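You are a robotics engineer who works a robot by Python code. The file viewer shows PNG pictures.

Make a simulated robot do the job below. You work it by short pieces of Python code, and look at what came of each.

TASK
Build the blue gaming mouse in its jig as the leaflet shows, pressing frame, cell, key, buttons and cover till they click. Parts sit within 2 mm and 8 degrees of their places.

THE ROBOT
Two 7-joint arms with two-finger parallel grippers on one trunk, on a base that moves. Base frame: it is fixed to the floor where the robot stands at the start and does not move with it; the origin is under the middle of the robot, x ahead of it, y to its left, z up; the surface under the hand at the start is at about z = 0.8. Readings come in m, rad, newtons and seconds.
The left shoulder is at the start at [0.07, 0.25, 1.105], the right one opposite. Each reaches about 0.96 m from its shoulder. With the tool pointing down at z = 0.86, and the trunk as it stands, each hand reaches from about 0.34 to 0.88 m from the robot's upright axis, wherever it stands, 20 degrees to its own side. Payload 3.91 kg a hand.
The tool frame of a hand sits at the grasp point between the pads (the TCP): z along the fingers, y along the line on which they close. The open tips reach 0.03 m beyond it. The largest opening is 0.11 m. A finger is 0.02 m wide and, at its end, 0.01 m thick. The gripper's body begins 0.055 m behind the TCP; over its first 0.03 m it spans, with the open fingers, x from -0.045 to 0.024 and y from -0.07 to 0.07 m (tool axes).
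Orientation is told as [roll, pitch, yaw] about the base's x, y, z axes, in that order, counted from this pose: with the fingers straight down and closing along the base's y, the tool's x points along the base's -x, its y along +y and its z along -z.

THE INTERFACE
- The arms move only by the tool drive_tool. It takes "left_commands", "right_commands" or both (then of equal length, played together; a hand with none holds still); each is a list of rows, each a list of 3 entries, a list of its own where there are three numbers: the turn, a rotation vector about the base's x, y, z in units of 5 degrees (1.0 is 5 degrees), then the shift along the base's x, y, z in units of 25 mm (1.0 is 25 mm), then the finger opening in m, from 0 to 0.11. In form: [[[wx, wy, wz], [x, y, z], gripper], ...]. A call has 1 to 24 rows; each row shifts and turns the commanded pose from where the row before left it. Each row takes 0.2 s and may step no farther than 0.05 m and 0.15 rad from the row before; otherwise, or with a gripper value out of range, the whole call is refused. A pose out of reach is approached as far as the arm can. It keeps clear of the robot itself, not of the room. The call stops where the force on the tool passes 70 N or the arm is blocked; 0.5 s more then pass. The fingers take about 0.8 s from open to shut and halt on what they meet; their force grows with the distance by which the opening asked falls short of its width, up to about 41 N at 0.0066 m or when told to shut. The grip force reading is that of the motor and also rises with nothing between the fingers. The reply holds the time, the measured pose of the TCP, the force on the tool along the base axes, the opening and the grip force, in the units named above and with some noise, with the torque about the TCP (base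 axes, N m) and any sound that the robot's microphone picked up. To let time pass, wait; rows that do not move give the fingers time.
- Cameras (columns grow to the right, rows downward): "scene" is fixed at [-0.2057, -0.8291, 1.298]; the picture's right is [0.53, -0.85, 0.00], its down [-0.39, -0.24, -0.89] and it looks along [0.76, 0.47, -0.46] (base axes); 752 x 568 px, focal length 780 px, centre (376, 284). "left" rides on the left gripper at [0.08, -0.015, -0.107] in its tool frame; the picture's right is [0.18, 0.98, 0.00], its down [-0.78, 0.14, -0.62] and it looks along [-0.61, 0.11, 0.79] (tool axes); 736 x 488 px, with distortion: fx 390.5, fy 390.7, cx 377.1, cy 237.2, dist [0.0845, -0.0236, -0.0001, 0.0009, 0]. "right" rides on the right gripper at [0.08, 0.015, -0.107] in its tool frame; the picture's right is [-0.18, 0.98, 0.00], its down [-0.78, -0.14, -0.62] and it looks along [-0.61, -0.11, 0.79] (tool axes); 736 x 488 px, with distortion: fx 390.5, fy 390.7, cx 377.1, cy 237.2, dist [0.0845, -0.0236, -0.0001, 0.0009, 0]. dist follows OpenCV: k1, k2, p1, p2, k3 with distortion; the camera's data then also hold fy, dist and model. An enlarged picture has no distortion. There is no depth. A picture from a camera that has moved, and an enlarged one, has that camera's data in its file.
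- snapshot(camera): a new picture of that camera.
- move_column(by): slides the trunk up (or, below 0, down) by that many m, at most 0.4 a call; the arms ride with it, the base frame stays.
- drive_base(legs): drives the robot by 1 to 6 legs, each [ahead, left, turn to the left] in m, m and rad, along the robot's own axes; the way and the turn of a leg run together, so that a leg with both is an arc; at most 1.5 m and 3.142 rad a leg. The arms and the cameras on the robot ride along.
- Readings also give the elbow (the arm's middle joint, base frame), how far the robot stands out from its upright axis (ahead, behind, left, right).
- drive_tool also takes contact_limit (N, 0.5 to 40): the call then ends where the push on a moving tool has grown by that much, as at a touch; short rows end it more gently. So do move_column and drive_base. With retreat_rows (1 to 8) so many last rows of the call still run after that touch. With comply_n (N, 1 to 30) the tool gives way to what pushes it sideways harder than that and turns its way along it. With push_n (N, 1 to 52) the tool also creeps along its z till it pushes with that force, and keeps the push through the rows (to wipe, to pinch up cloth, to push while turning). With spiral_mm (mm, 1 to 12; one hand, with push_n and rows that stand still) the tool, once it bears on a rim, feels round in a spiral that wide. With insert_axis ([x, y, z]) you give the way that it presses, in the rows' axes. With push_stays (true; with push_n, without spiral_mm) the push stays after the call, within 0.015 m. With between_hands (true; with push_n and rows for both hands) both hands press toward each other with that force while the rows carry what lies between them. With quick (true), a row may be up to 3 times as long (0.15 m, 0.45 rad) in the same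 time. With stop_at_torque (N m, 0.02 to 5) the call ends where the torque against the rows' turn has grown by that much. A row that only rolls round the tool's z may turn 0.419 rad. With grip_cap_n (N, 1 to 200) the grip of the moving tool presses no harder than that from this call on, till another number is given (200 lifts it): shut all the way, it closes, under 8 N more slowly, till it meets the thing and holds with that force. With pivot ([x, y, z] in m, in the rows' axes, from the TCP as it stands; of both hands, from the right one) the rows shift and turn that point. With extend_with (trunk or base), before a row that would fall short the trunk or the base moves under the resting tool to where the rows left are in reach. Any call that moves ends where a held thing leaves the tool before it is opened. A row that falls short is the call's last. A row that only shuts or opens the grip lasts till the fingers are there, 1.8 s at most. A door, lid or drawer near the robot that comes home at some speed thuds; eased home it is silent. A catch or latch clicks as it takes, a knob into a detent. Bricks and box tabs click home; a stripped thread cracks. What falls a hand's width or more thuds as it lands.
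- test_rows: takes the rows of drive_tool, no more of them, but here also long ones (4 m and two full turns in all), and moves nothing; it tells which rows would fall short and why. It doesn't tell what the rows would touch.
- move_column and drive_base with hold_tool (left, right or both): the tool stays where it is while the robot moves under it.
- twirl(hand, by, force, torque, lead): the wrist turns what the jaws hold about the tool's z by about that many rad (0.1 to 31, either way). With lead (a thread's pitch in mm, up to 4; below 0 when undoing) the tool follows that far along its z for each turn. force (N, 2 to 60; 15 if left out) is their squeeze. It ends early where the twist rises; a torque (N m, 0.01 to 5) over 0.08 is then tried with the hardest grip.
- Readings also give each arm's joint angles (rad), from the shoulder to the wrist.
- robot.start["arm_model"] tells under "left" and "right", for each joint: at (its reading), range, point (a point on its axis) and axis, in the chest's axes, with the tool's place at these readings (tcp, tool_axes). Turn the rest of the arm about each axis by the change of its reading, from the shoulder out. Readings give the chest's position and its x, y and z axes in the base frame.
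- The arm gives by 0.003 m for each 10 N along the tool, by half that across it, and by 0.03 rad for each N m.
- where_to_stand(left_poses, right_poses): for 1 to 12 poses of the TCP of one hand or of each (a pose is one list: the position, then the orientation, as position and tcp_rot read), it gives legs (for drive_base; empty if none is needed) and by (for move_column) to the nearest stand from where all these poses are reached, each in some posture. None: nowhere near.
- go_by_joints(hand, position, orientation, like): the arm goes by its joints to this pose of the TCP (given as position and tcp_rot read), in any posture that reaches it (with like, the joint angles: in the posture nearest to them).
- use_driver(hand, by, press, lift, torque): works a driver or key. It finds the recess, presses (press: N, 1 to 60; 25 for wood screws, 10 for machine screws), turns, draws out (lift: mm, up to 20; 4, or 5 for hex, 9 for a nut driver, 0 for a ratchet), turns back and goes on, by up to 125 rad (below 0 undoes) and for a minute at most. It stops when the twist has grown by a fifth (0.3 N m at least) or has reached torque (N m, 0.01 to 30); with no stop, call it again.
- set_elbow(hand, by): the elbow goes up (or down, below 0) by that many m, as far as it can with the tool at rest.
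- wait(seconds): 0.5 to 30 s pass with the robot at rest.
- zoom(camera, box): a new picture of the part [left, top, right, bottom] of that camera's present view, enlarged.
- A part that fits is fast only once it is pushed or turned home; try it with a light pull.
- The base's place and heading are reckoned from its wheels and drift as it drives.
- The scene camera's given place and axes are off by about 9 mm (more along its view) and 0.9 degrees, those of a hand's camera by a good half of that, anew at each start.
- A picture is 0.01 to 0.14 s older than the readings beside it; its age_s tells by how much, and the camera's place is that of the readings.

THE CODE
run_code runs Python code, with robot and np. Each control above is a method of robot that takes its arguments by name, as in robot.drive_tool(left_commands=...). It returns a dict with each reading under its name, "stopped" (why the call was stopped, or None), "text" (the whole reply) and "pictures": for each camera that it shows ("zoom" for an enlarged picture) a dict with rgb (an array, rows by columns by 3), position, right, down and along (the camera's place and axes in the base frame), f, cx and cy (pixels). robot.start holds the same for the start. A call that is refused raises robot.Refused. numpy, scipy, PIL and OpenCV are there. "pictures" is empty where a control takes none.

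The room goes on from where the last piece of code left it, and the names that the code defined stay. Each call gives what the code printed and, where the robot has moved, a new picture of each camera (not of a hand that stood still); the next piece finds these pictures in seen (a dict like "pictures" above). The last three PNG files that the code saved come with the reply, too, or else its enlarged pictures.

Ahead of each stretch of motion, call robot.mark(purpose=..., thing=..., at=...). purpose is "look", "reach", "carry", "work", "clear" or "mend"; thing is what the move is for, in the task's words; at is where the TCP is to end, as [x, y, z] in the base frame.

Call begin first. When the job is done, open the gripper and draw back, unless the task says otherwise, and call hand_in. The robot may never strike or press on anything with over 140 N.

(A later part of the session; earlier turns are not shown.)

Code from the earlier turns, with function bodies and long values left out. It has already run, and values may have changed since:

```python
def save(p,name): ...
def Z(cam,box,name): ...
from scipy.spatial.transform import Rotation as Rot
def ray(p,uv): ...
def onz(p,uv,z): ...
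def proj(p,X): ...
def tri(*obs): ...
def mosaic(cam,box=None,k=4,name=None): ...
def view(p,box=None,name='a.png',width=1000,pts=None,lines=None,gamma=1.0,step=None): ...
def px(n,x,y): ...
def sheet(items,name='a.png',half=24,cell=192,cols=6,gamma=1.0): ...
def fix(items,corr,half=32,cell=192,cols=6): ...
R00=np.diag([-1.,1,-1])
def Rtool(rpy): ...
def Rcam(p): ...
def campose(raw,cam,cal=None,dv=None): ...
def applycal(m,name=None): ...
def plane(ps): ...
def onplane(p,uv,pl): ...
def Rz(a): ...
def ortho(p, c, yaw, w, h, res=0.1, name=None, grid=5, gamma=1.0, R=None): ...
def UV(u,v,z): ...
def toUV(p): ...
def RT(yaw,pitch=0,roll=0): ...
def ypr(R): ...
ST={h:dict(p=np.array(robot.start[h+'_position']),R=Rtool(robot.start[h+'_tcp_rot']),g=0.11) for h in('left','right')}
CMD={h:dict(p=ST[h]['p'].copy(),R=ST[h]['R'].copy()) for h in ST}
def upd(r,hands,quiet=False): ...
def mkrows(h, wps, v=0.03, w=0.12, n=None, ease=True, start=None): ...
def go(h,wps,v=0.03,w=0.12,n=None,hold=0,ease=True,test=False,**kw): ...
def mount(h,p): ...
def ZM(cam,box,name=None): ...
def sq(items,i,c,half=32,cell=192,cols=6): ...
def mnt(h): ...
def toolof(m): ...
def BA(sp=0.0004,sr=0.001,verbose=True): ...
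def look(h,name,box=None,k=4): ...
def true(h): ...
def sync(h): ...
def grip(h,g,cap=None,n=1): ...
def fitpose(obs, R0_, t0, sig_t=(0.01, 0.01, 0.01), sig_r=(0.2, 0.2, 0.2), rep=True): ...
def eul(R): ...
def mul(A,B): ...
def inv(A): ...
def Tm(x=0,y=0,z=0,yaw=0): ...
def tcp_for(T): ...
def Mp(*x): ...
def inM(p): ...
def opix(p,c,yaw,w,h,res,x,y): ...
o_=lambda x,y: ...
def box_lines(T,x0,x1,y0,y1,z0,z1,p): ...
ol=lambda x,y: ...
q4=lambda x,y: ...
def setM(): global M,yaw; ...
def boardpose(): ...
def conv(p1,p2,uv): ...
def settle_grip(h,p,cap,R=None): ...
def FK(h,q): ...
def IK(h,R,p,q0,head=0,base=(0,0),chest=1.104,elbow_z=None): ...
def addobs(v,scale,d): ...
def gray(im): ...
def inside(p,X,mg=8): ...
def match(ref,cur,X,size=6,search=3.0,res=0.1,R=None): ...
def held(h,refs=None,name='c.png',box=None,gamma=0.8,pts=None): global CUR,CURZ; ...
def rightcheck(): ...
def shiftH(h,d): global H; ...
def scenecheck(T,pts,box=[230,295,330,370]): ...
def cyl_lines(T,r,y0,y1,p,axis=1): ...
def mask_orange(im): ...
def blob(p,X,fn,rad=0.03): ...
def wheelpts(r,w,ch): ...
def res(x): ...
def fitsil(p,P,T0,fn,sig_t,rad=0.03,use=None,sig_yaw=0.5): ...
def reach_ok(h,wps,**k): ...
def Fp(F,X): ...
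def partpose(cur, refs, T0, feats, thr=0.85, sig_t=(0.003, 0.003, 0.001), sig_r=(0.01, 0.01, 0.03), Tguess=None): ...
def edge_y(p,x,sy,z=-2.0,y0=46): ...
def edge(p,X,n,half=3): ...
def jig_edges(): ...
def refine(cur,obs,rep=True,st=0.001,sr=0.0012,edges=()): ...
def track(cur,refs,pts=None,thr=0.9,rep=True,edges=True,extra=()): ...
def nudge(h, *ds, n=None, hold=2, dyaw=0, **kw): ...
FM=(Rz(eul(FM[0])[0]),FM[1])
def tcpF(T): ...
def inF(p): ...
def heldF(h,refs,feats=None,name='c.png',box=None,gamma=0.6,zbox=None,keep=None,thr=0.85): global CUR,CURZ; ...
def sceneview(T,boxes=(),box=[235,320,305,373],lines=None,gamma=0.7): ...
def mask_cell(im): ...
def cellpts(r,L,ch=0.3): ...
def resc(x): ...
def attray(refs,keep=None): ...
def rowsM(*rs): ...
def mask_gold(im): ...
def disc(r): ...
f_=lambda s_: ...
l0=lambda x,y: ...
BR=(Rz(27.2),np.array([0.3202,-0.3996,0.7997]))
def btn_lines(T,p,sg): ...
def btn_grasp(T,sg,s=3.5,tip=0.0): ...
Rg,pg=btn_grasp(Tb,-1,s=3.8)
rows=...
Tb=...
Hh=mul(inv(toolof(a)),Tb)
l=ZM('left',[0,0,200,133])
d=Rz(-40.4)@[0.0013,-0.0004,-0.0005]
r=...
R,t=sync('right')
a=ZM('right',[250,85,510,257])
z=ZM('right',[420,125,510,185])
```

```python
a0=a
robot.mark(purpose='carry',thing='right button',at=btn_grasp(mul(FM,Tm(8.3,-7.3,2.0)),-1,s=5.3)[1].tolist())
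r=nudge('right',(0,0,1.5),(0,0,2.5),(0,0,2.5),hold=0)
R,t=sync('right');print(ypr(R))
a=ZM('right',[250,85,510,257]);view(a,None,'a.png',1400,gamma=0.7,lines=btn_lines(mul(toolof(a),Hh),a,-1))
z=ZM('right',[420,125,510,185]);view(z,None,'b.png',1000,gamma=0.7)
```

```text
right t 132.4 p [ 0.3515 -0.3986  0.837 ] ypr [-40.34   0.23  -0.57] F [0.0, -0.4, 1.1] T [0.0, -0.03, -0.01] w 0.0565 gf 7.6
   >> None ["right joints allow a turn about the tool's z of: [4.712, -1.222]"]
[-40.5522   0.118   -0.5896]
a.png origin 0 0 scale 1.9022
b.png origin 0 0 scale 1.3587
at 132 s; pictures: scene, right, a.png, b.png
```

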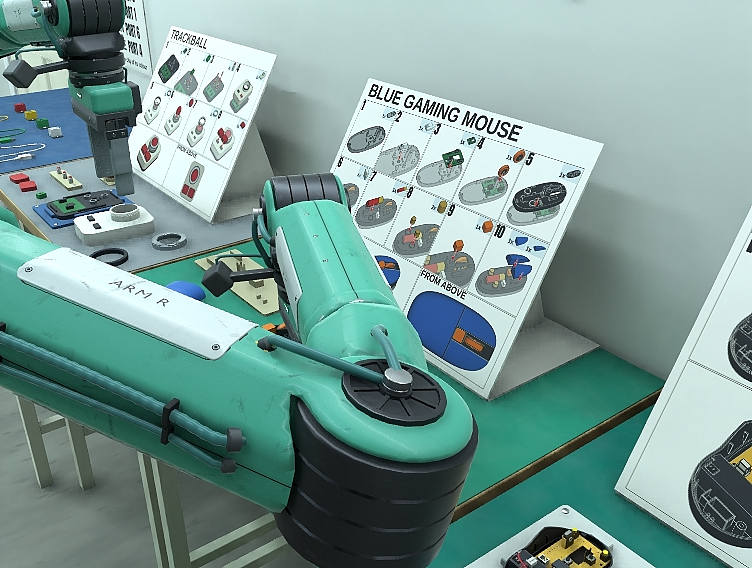

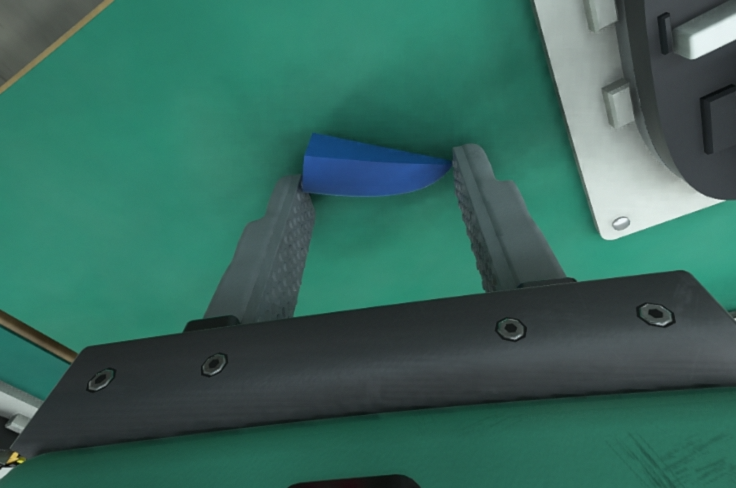

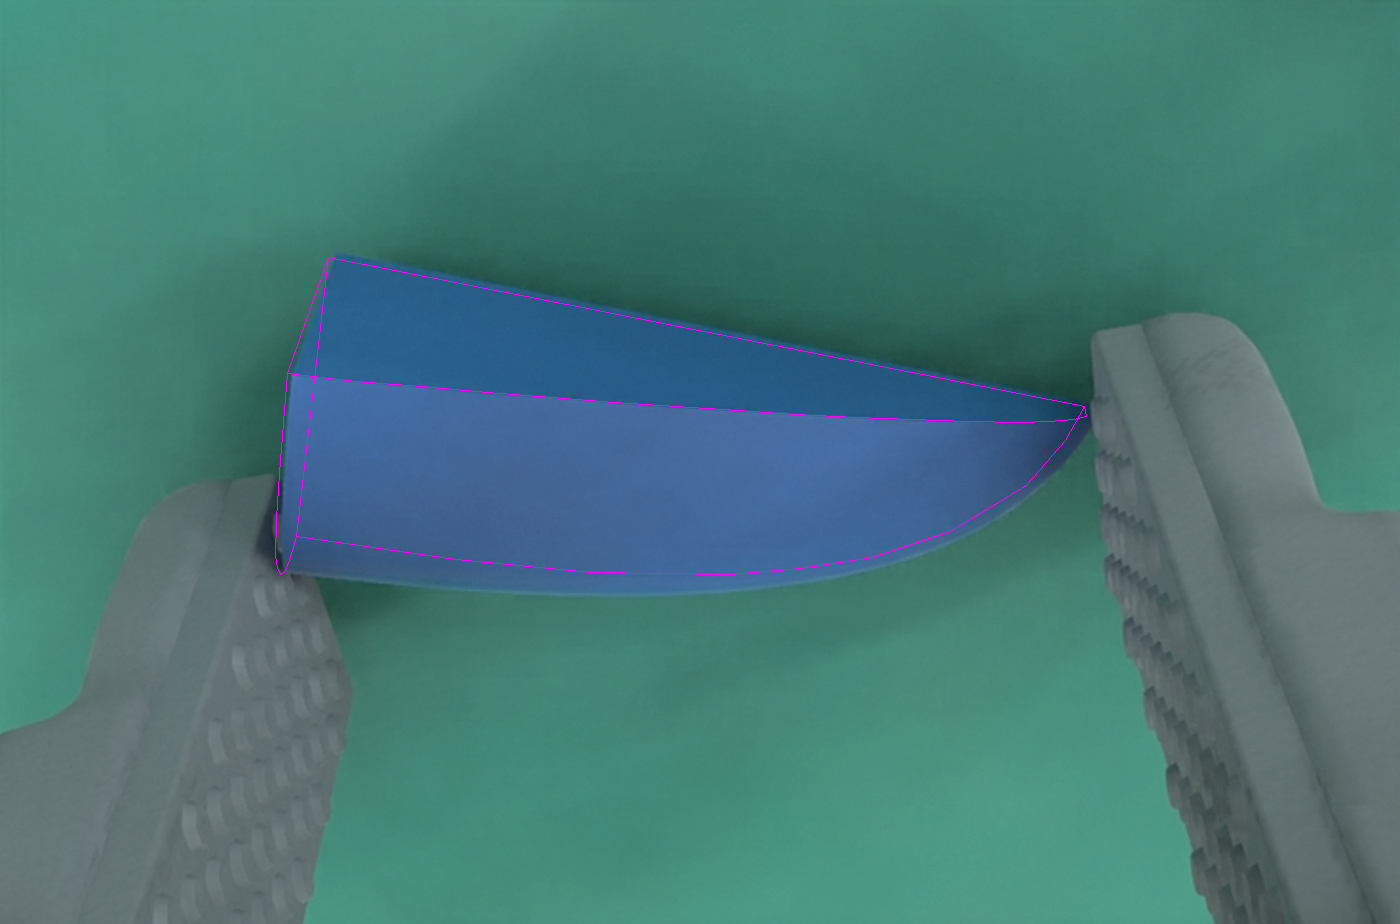

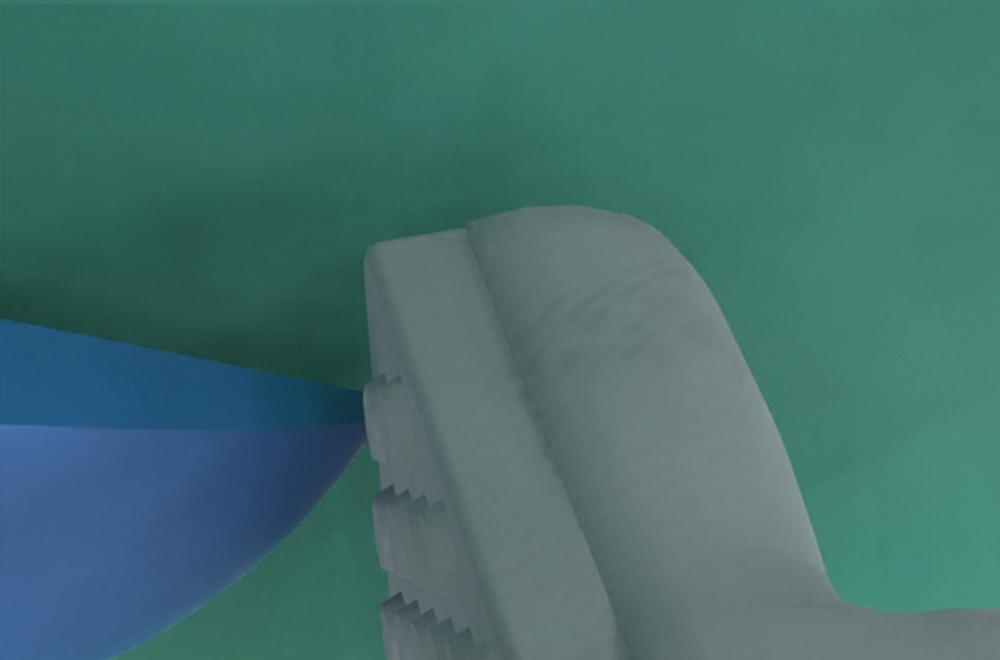

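```python
T0=mul(toolof(a),Hh)
Tb=fitpose([(a,(0,0,0),px('a',336,253)),(a,(0,0,17.5),px('a',293,373)),(a,(53.05,0,0),px('a',1094,405))],*T0,sig_t=(.003,.003,.0005),sig_r=(.01,.01,.02))
H=mul(inv(toolof(a)),Tb);print('C in tool',Fp(H,(0,-22,0))*1000,'D in tool',Fp(H,(53.05,0,0))*1000,'A',H[1]*1000)
Rt,pt=tcpF(Tm(8.8,-9.5,9.0));print(ypr(Rt),pt)
p0=CMD['right']['p'].copy()
wps=[(p0+[0.004,0.004,0.02],RT(-46,0,-0.5),None,0.012),(pt+FM[0]@[0,-0.05,0.005],RT(-68,0,-0.5),None),(pt+FM[0]@[0,-0.012,0.004],Rt,None),(pt,None,None,0.007)]
reach_ok('right',wps,v=0.02,w=0.11)
r=go('right',wps,v=0.02,w=0.11)
FF5=[(1.9,14,0),(-39.5,14.2,0),(-6.5,26,2),(-11,26,2),(-2,26,2),(17.5,18,2.5),(17.5,13,2.5),(35,18,2.5),(35,13,2.5),(61.3,7,0),(8.3,7,0)]
T=heldF('right',['R11','R10','L13','R12'],FF5,name='c.png',box=[150,0,570,280],zbox=[250,60,510,232],keep='R14')
view(CURZ,None,'c.png',1400,gamma=0.6,lines=btn_lines(mul(FM,T),CURZ,-1)+box_lines(FM,8.9,21.9,-6,6,18.1,18.1,CURZ)+box_lines(FM,16.4,36,11.8,19.2,0,0,CURZ))
l=ZM('left',[0,110,135,200]);view(l,None,'b.png',1000,gamma=0.6)
```

```text
fit t [ 0.3182 -0.4009  0.8077] ypr [27.04 -0.15  0.31] res [-0.3  0.5  0.4 -0.5 -0.1 -0. ]
C in tool [  4.1213 -28.7022  30.7682] D in tool [ 4.2426 28.7222 29.9172] A [ 24.4608 -20.3191  30.6033]
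[-88.5171  -0.1146  -0.8488] [ 0.4171 -0.3263  0.8634]
right t 135.2 p [ 0.4193 -0.3229  0.8628] ypr [-88.18  -0.46  -0.97] F [0.3, 0.0, 1.0] T [-0.03, 0.0, -0.01] w 0.0565 gf 7.2
   >> None ["right joints allow a turn about the tool's z of: [3.665, -2.269]"]
refine pts 6 edges 0 corr [-0.11  0.45  2.46 -0.47 -0.58  0.31] maxres 1.5
held part in F: picture [ 9.57 -7.2   8.94] [ 0.54 -0.02 -0.35]  reported [ 9.7  -6.42  8.61]
c.png origin 0 0 scale 1.4946
c.png origin 0 0 scale 1.9022
b.png origin 0 0 scale 1.3587
at 135 s; pictures: scene, right, c.png, b.png
```

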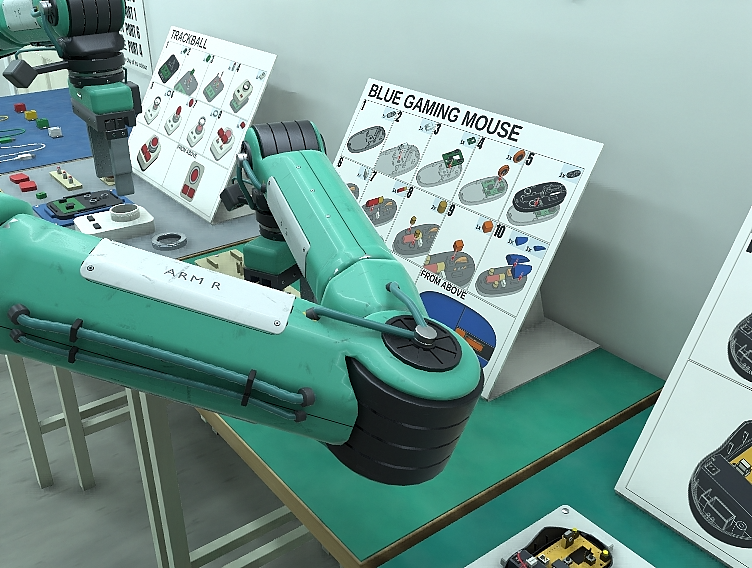

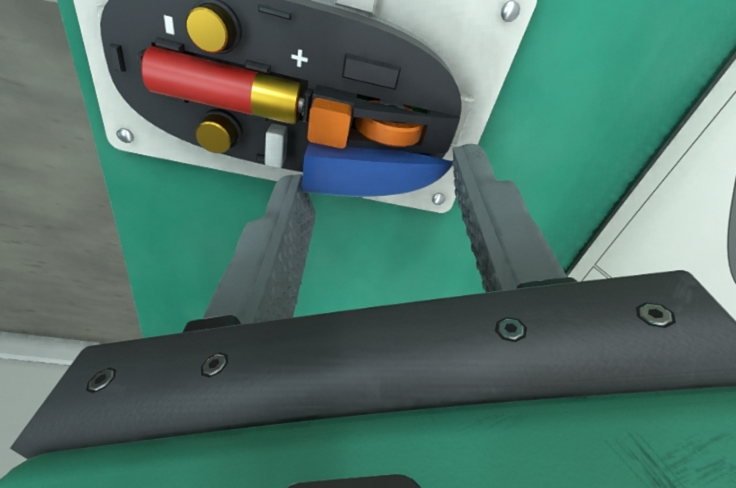

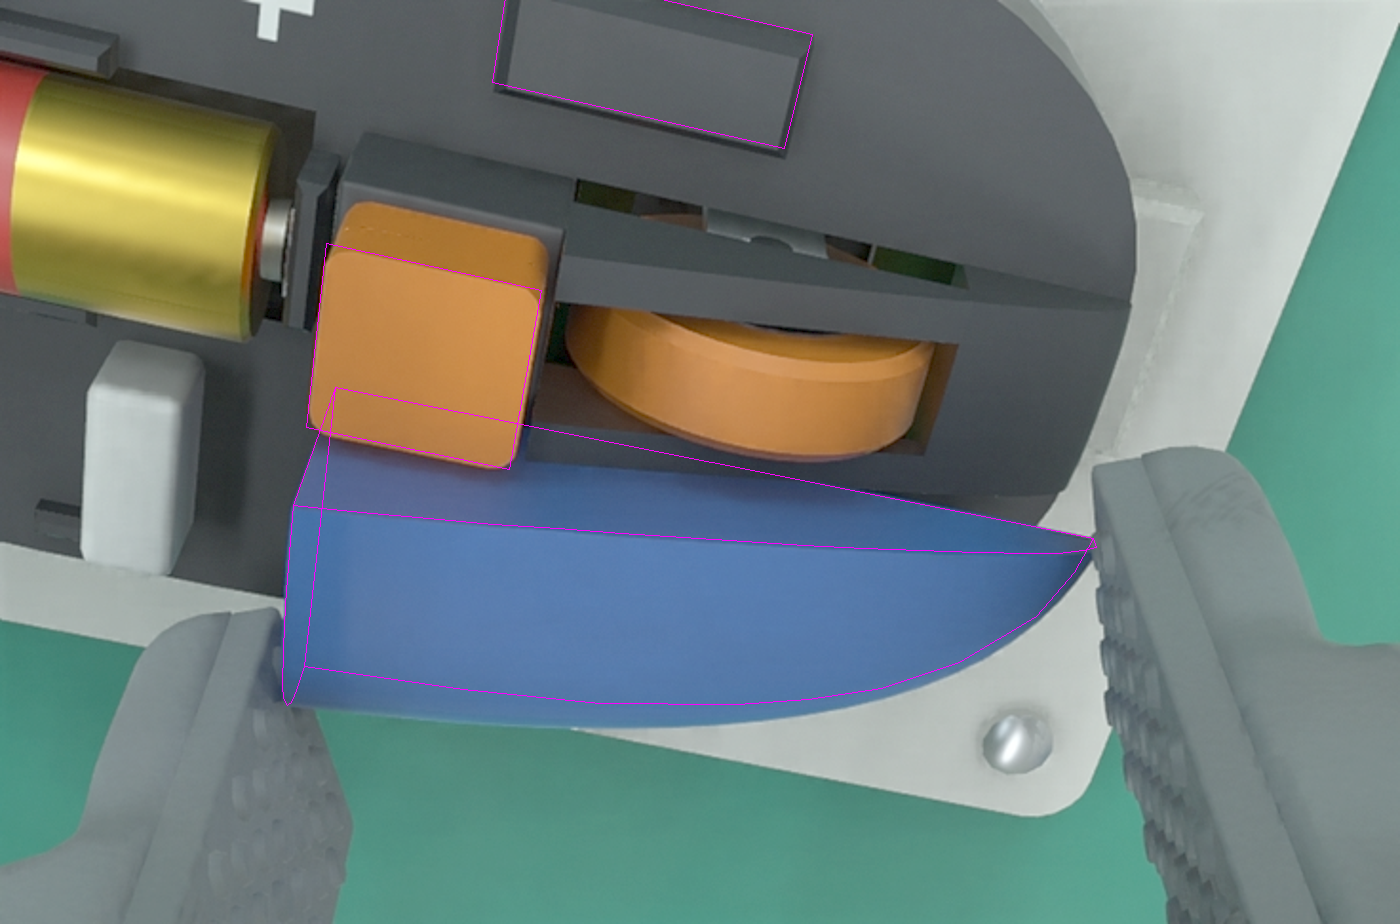

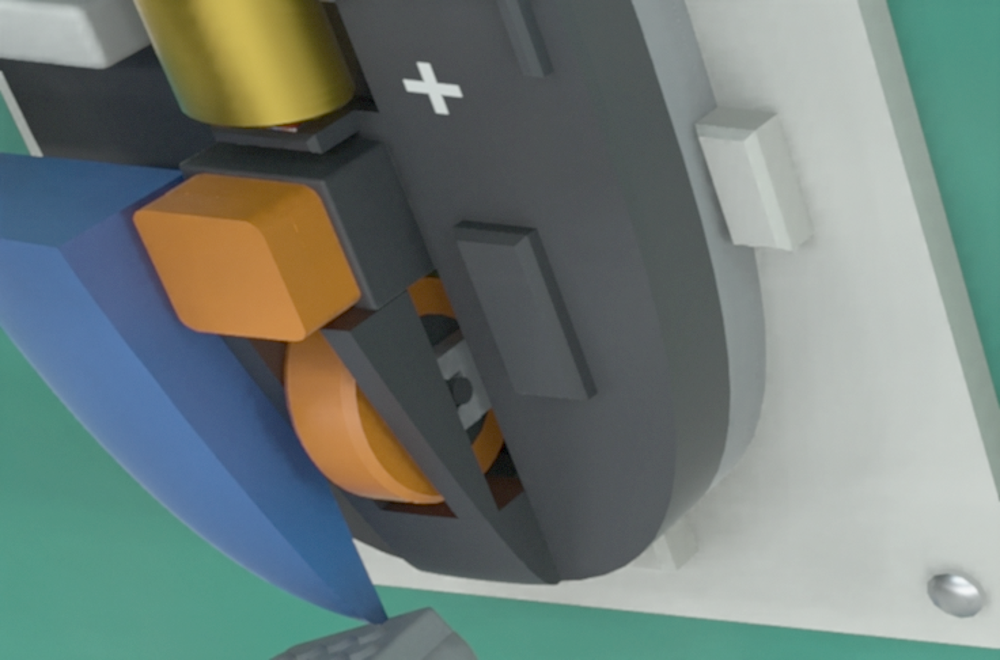

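```python
def TmP(x,y,z,yaw=0,pitch=0,roll=0): return Rot.from_euler('xyz',[roll,pitch,yaw],degrees=True).as_matrix(),np.array([x,y,z])/1000
def showB(sg,refs,feats,keep=None,box=[150,0,570,280]):
    T=heldF('right',refs,feats,name='c.png',box=box,zbox=[250,60,510,232],keep=keep)
    view(CURZ,None,'c.png',1400,gamma=0.6,lines=btn_lines(mul(FM,T),CURZ,sg)+box_lines(FM,8.9,21.9,-6,6,18.1,18.1,CURZ));print('nose at',Fp(T,(53.05,0,0))*1000)
    l=ZM('left',[0,110,135,200]);view(l,None,'b.png',1000,gamma=0.6);return T
Rt,pt=tcpF(TmP(8.45,-7.5,3.8,0.1,-1.8,0))
r=go('right',[(pt,Rt,None)],n=3,hold=1)
T=showB(-1,['R14'],FF5+[(8.9,6,18.1),(21.9,6,18.1)])
```

```text
right t 136.2 p [ 0.4149 -0.3245  0.8581] ypr [-88.64  -0.57   0.57] F [0.2, 1.3, -0.5] T [0.03, -0.03, -0.03] w 0.0565 gf 7.4
   >> None ["right joints allow a turn about the tool's z of: [3.665, -2.269]"]
refine pts 10 edges 0 corr [ 0.07  0.88  1.13  0.27 -0.84 -0.5 ] maxres 2.8
held part in F: picture [ 7.98 -8.52  4.12] [-0.09 -1.52  0.09]  reported [ 7.47 -7.79  4.6 ]
c.png origin 0 0 scale 1.4946
c.png origin 0 0 scale 1.9022
nose at [61.0103 -8.6082  5.5352]
b.png origin 0 0 scale 1.3587
at 136 s; pictures: scene, right, c.png, b.png
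```

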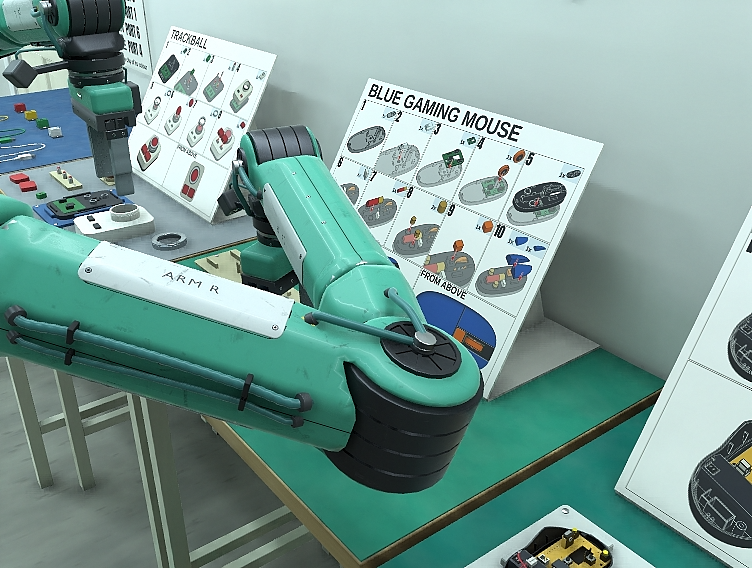

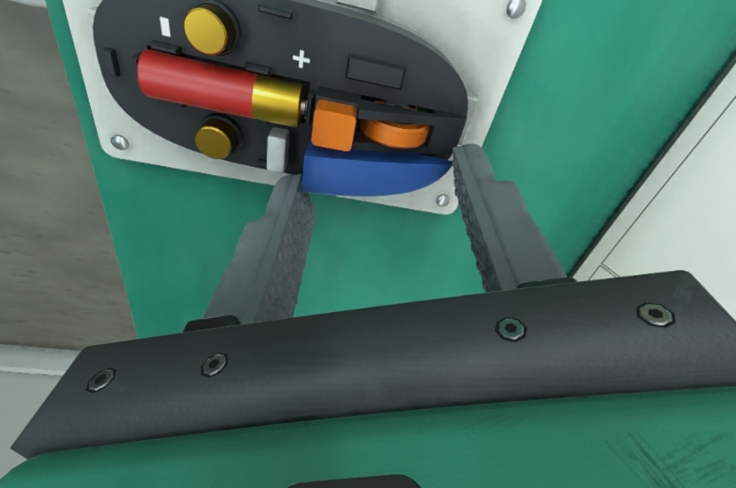

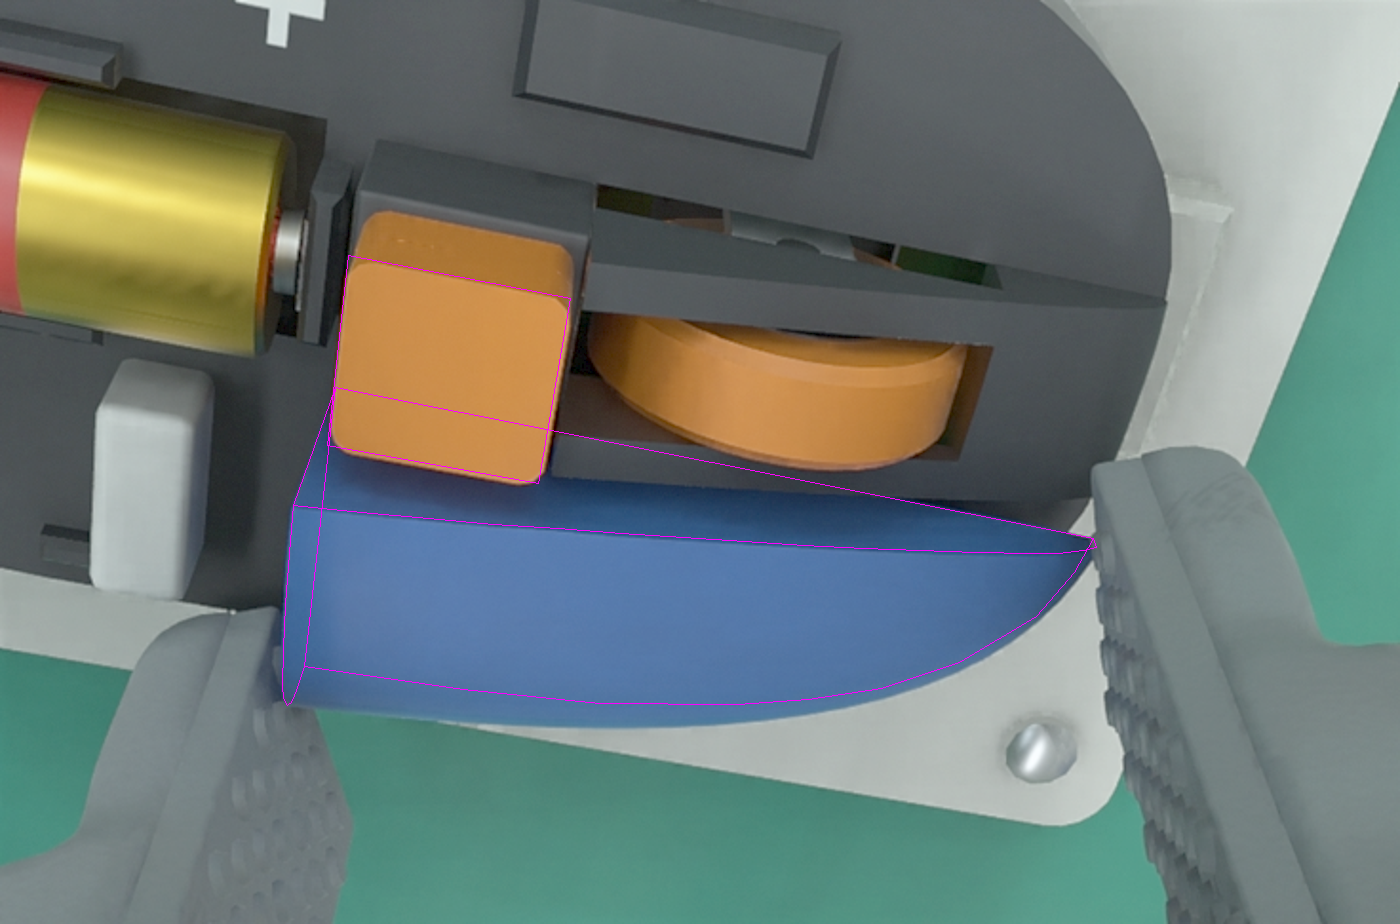

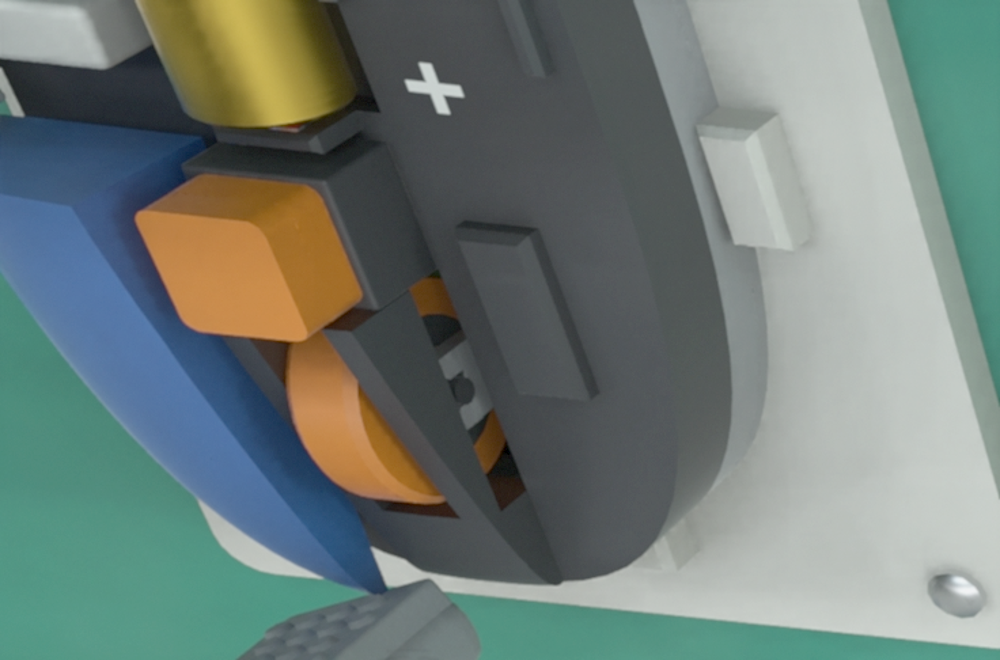

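```python
r=nudge('right',(0.35,0.75,-0.7),(0,0,-1.3),(0,0,-1.1),hold=1,contact_limit=2.0)
T=showB(-1,['R14'],FF5+[(8.9,6,18.1),(21.9,6,18.1)])
```

```text
right t 137.8 p [ 0.417  -0.324   0.8575] ypr [-88.58  -0.57   0.63] F [-1.5, -0.3, 0.7] T [0.0, -0.01, -0.01] w 0.0565 gf 7.7
   >> stopped in row 4 (right hand): the force on the tool changed by as much as was asked; the commanded pose now lies on the row's line, as far along as the tool got ["right joints allow a turn about the tool's z of: [3.665, -2.269]", "stopped in row 4 (right hand): the force on the tool changed by as much as was asked; the commanded pose now lies on the row's line, as far along as the tool got"]
refine pts 9 edges 0 corr [ 0.16 -0.46 -3.73  0.98  1.27  0.39] maxres 2.0
held part in F: picture [ 9.3  -7.23  1.95] [-0.31 -1.53  0.06]  reported [ 9.02 -8.84  1.58]
c.png origin 0 0 scale 1.4946
c.png origin 0 0 scale 1.9022
nose at [62.33   -7.5111  3.3684]
b.png origin 0 0 scale 1.3587
at 138 s; pictures: scene, c.png, b.png
```

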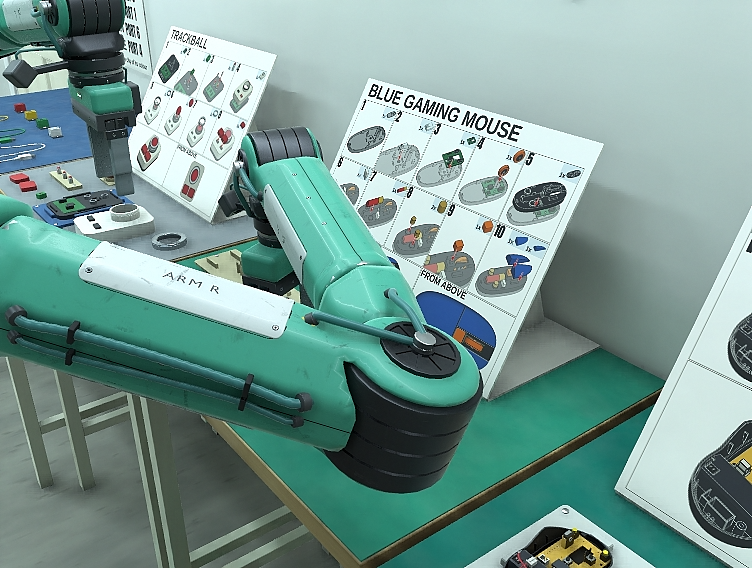

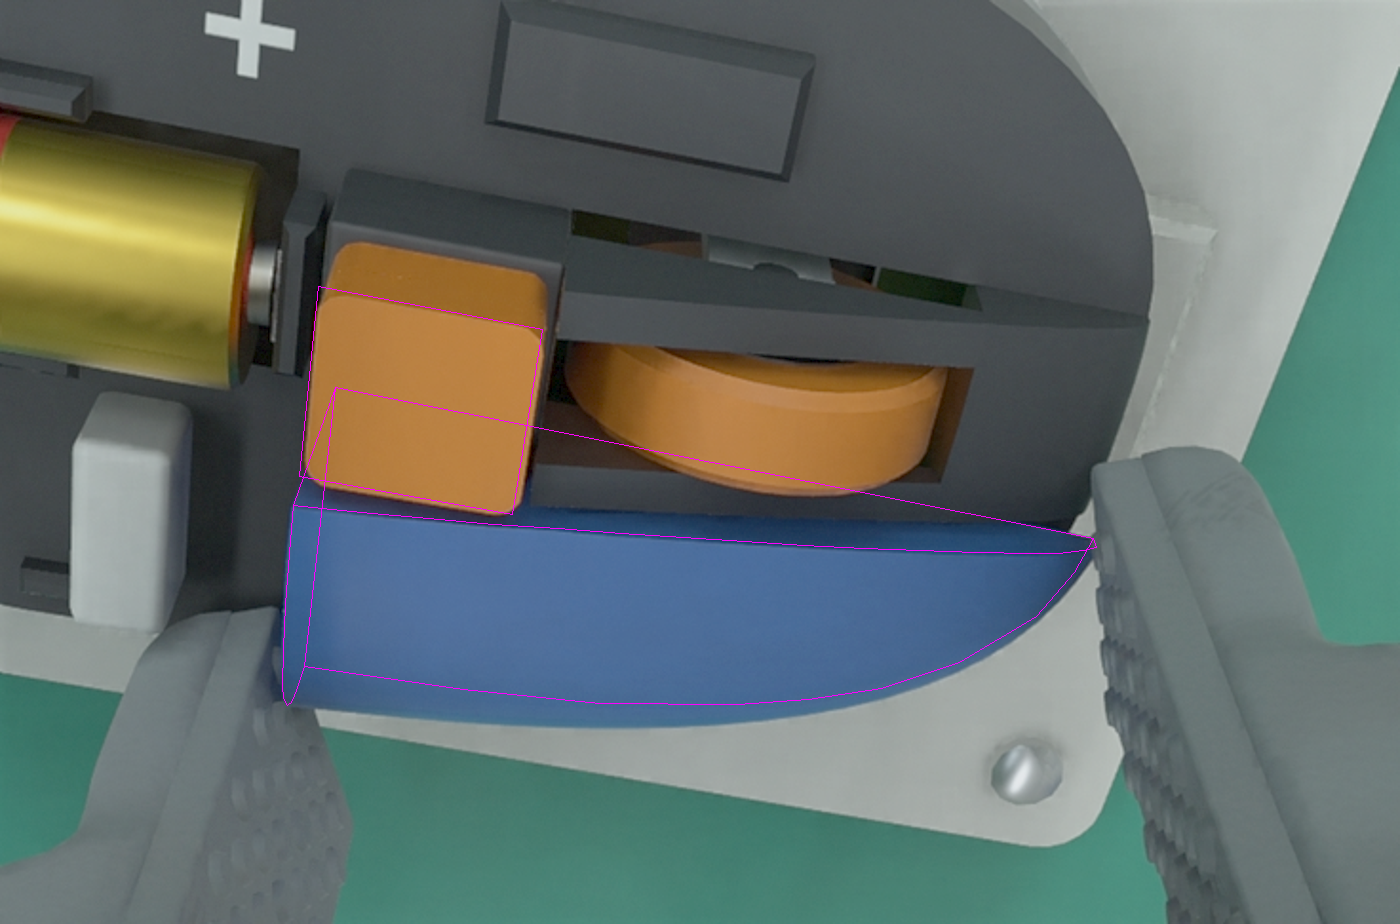

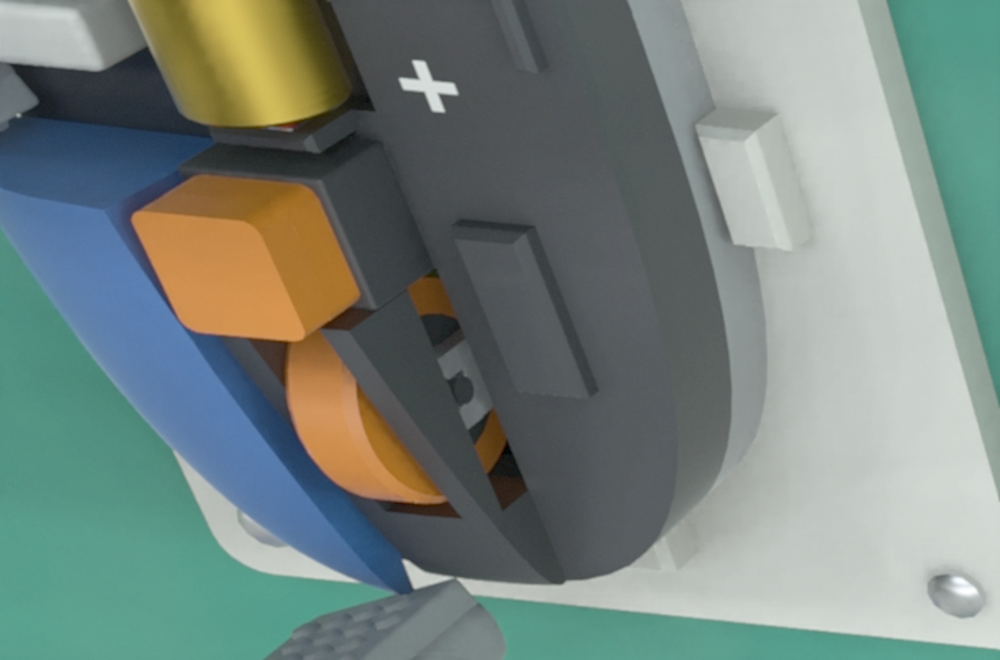

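```python
r=nudge('right',(-0.6,-0.1,-0.5),(0,0,-0.9),hold=1,contact_limit=3.0)
T=showB(-1,['R14'],FF5+[(8.9,6,18.1),(21.9,6,18.1)])
```

```text
right t 138.6 p [ 0.4166 -0.3243  0.8577] ypr [-88.75  -0.52   0.57] F [0.6, 0.7, -0.1] T [-0.02, 0.01, -0.01] w 0.0565 gf 7.4
   >> None ["right joints allow a turn about the tool's z of: [3.665, -2.269]"]
refine pts 9 edges 0 corr [ 0.18 -0.36 -3.14  1.    1.35  0.38] maxres 2.0
held part in F: picture [ 9.06 -7.66  2.12] [-0.28 -1.56  0.08]  reported [ 8.76 -9.34  1.75]
c.png origin 0 0 scale 1.4946
c.png origin 0 0 scale 1.9022
nose at [62.0855 -7.9142  3.5558]
b.png origin 0 0 scale 1.3587
at 139 s; pictures: scene, c.png, b.png
```

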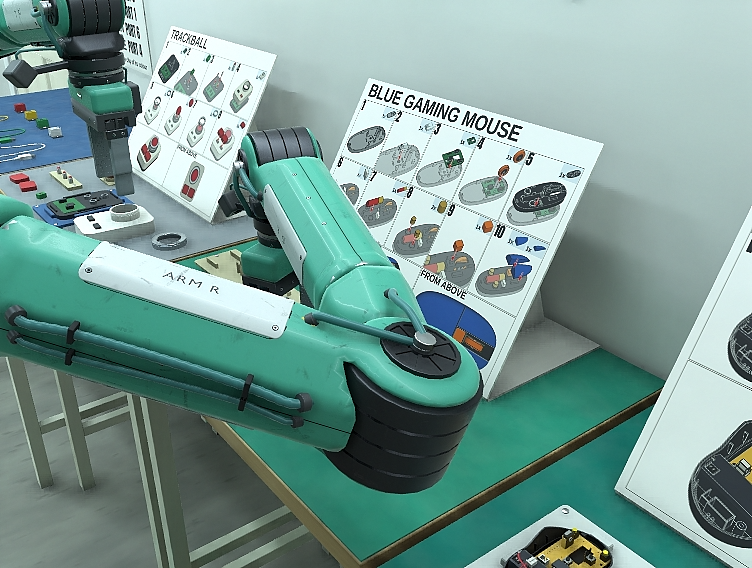

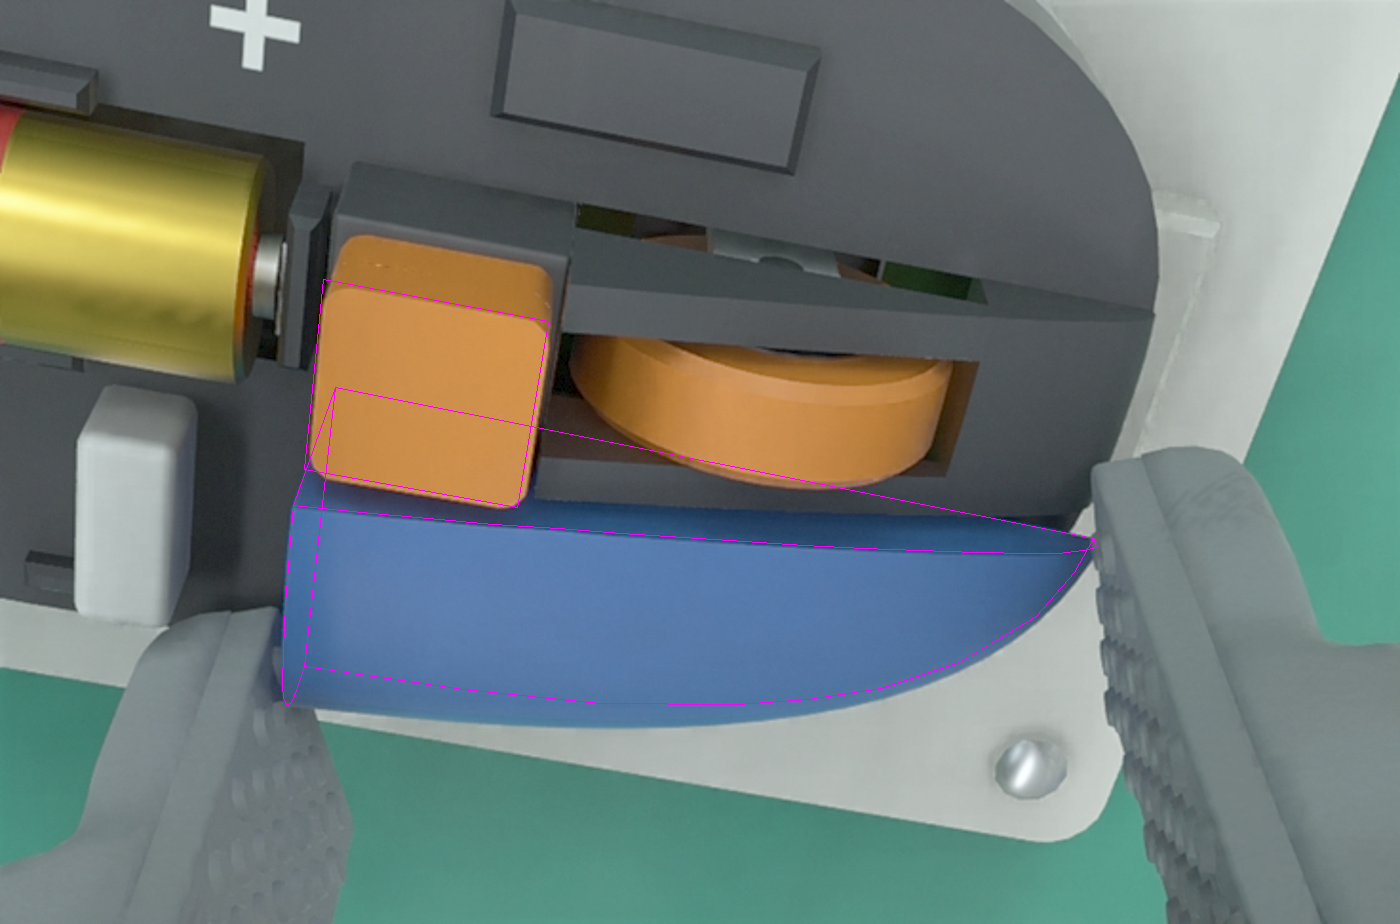

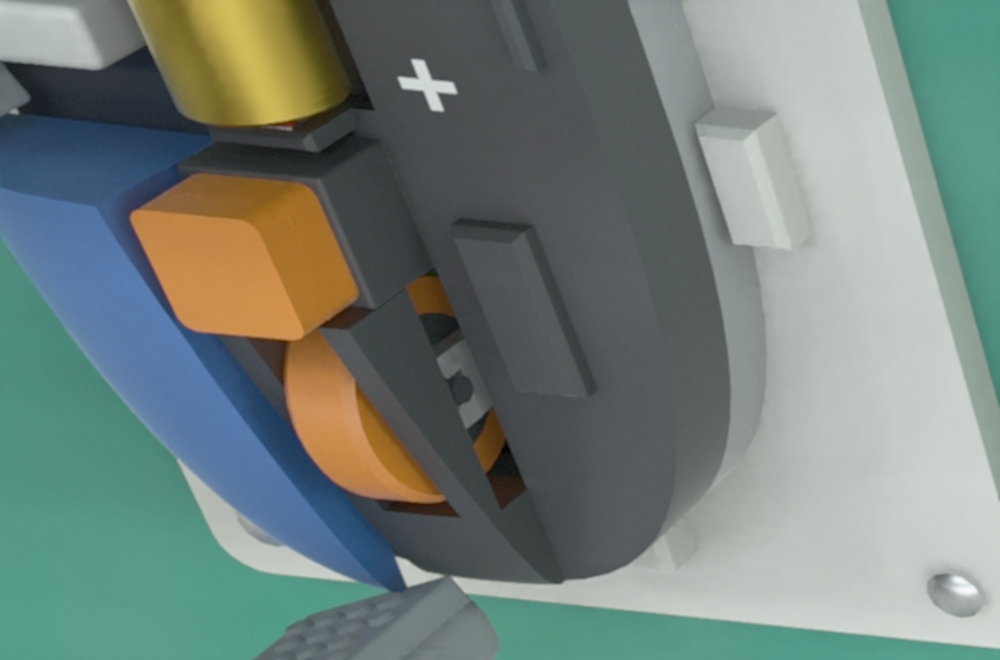

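```python
r=nudge('right',(-0.35,0.1,-0.9),(0,0,-0.9),hold=1)
T=showB(-1,['R14'],FF5+[(8.9,6,18.1),(21.9,6,18.1)])
```

```text
right t 139.2 p [ 0.4163 -0.3243  0.8555] ypr [-88.75  -0.46   0.92] F [1.2, -0.4, 4.2] T [0.02, -0.16, -0.03] w 0.0565 gf 7.4
   >> None ["right joints allow a turn about the tool's z of: [3.665, -2.269]"]
refine pts 9 edges 0 corr [-0.04 -0.09 -3.3  -0.11  0.39  0.19] maxres 2.6
held part in F: picture [ 8.88 -7.76  1.44] [-0.27 -1.83  0.29]  reported [ 9.31 -8.11  1.25]
c.png origin 0 0 scale 1.4946
c.png origin 0 0 scale 1.9022
nose at [61.9052 -8.0031  3.1374]
b.png origin 0 0 scale 1.3587
at 139 s; pictures: scene, c.png, b.png
```

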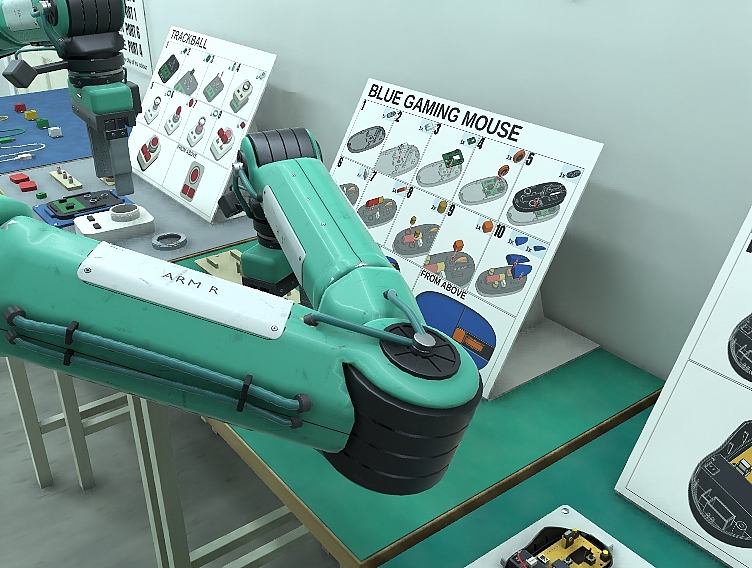

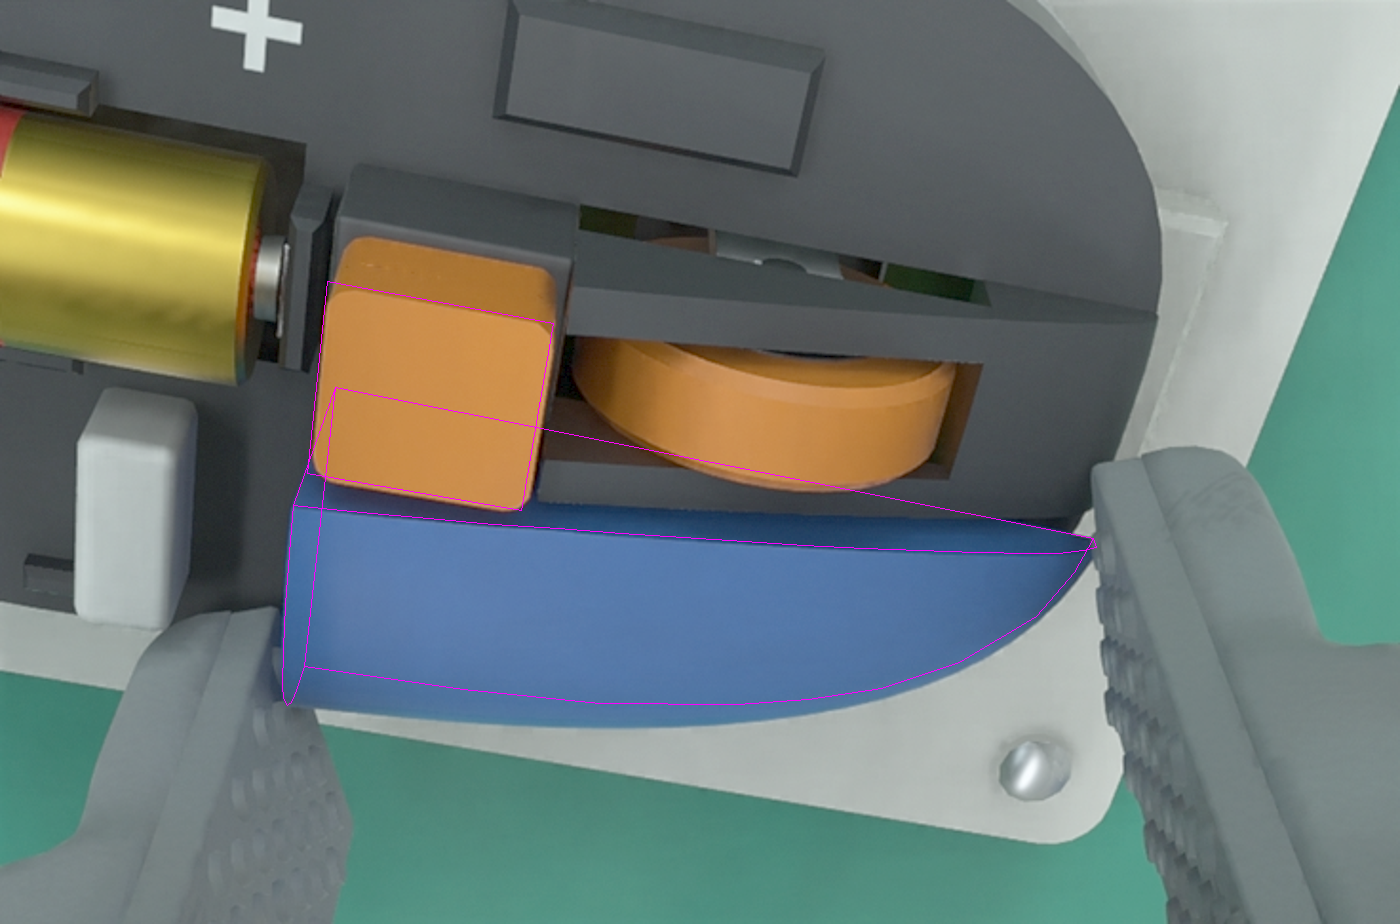

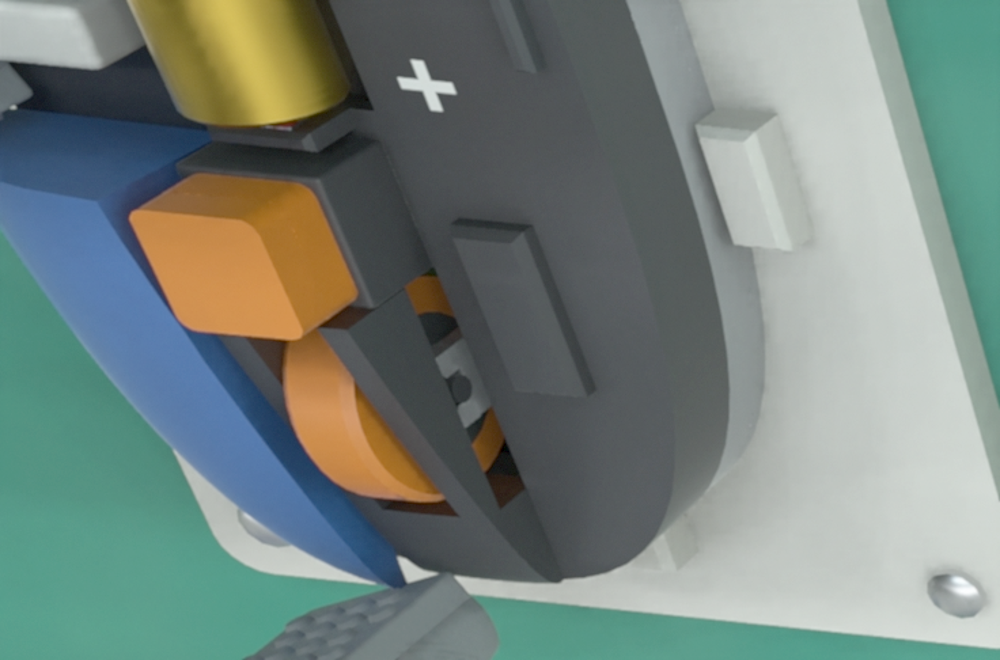

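```python
robot.mark(purpose='clear',thing='right button',at=(CMD['right']['p']+[0,0,0.018]).tolist())
r=robot.drive_tool(right_commands=rowsM(((0,0,0.3),0.0615),((0,0,1.2),0.0615)));ST['right']['g']=0.0615;upd(r,['right'])
T=heldF('right',['R14'],FF5+[(8.9,6,18.1),(21.9,6,18.1)],name='c.png',box=[150,0,570,280],zbox=[250,60,510,232])
view(CURZ,None,'c.png',1400,gamma=0.6,lines=btn_lines(mul(FM,Tm(8.5,-7.5,0)),CURZ,-1)[:1]+box_lines(FM,8.9,21.9,-6,6,18.1,18.1,CURZ))
l=ZM('left',[0,110,135,200]);view(l,None,'b.png',1000,gamma=0.6)
```

```text
right t 140.7 p [ 0.4161 -0.3236  0.8546] ypr [-88.64  -0.69   0.34] F [1.3, -0.4, -0.7] T [-0.01, -0.02, 0.0] w 0.0619 gf 0.7
   >> None ["right joints allow a turn about the tool's z of: [3.665, -2.269]"]
refine pts 9 edges 0 corr [ 0.13 -0.26 -1.56  0.84  0.08  0.59] maxres 1.8
held part in F: picture [ 9.12 -7.95 -0.14] [-0.24 -1.42  0.07]  reported [ 8.44 -8.37 -0.71]
c.png origin 0 0 scale 1.4946
c.png origin 0 0 scale 1.9022
b.png origin 0 0 scale 1.3587
at 141 s; pictures: scene, right, c.png, b.png
```

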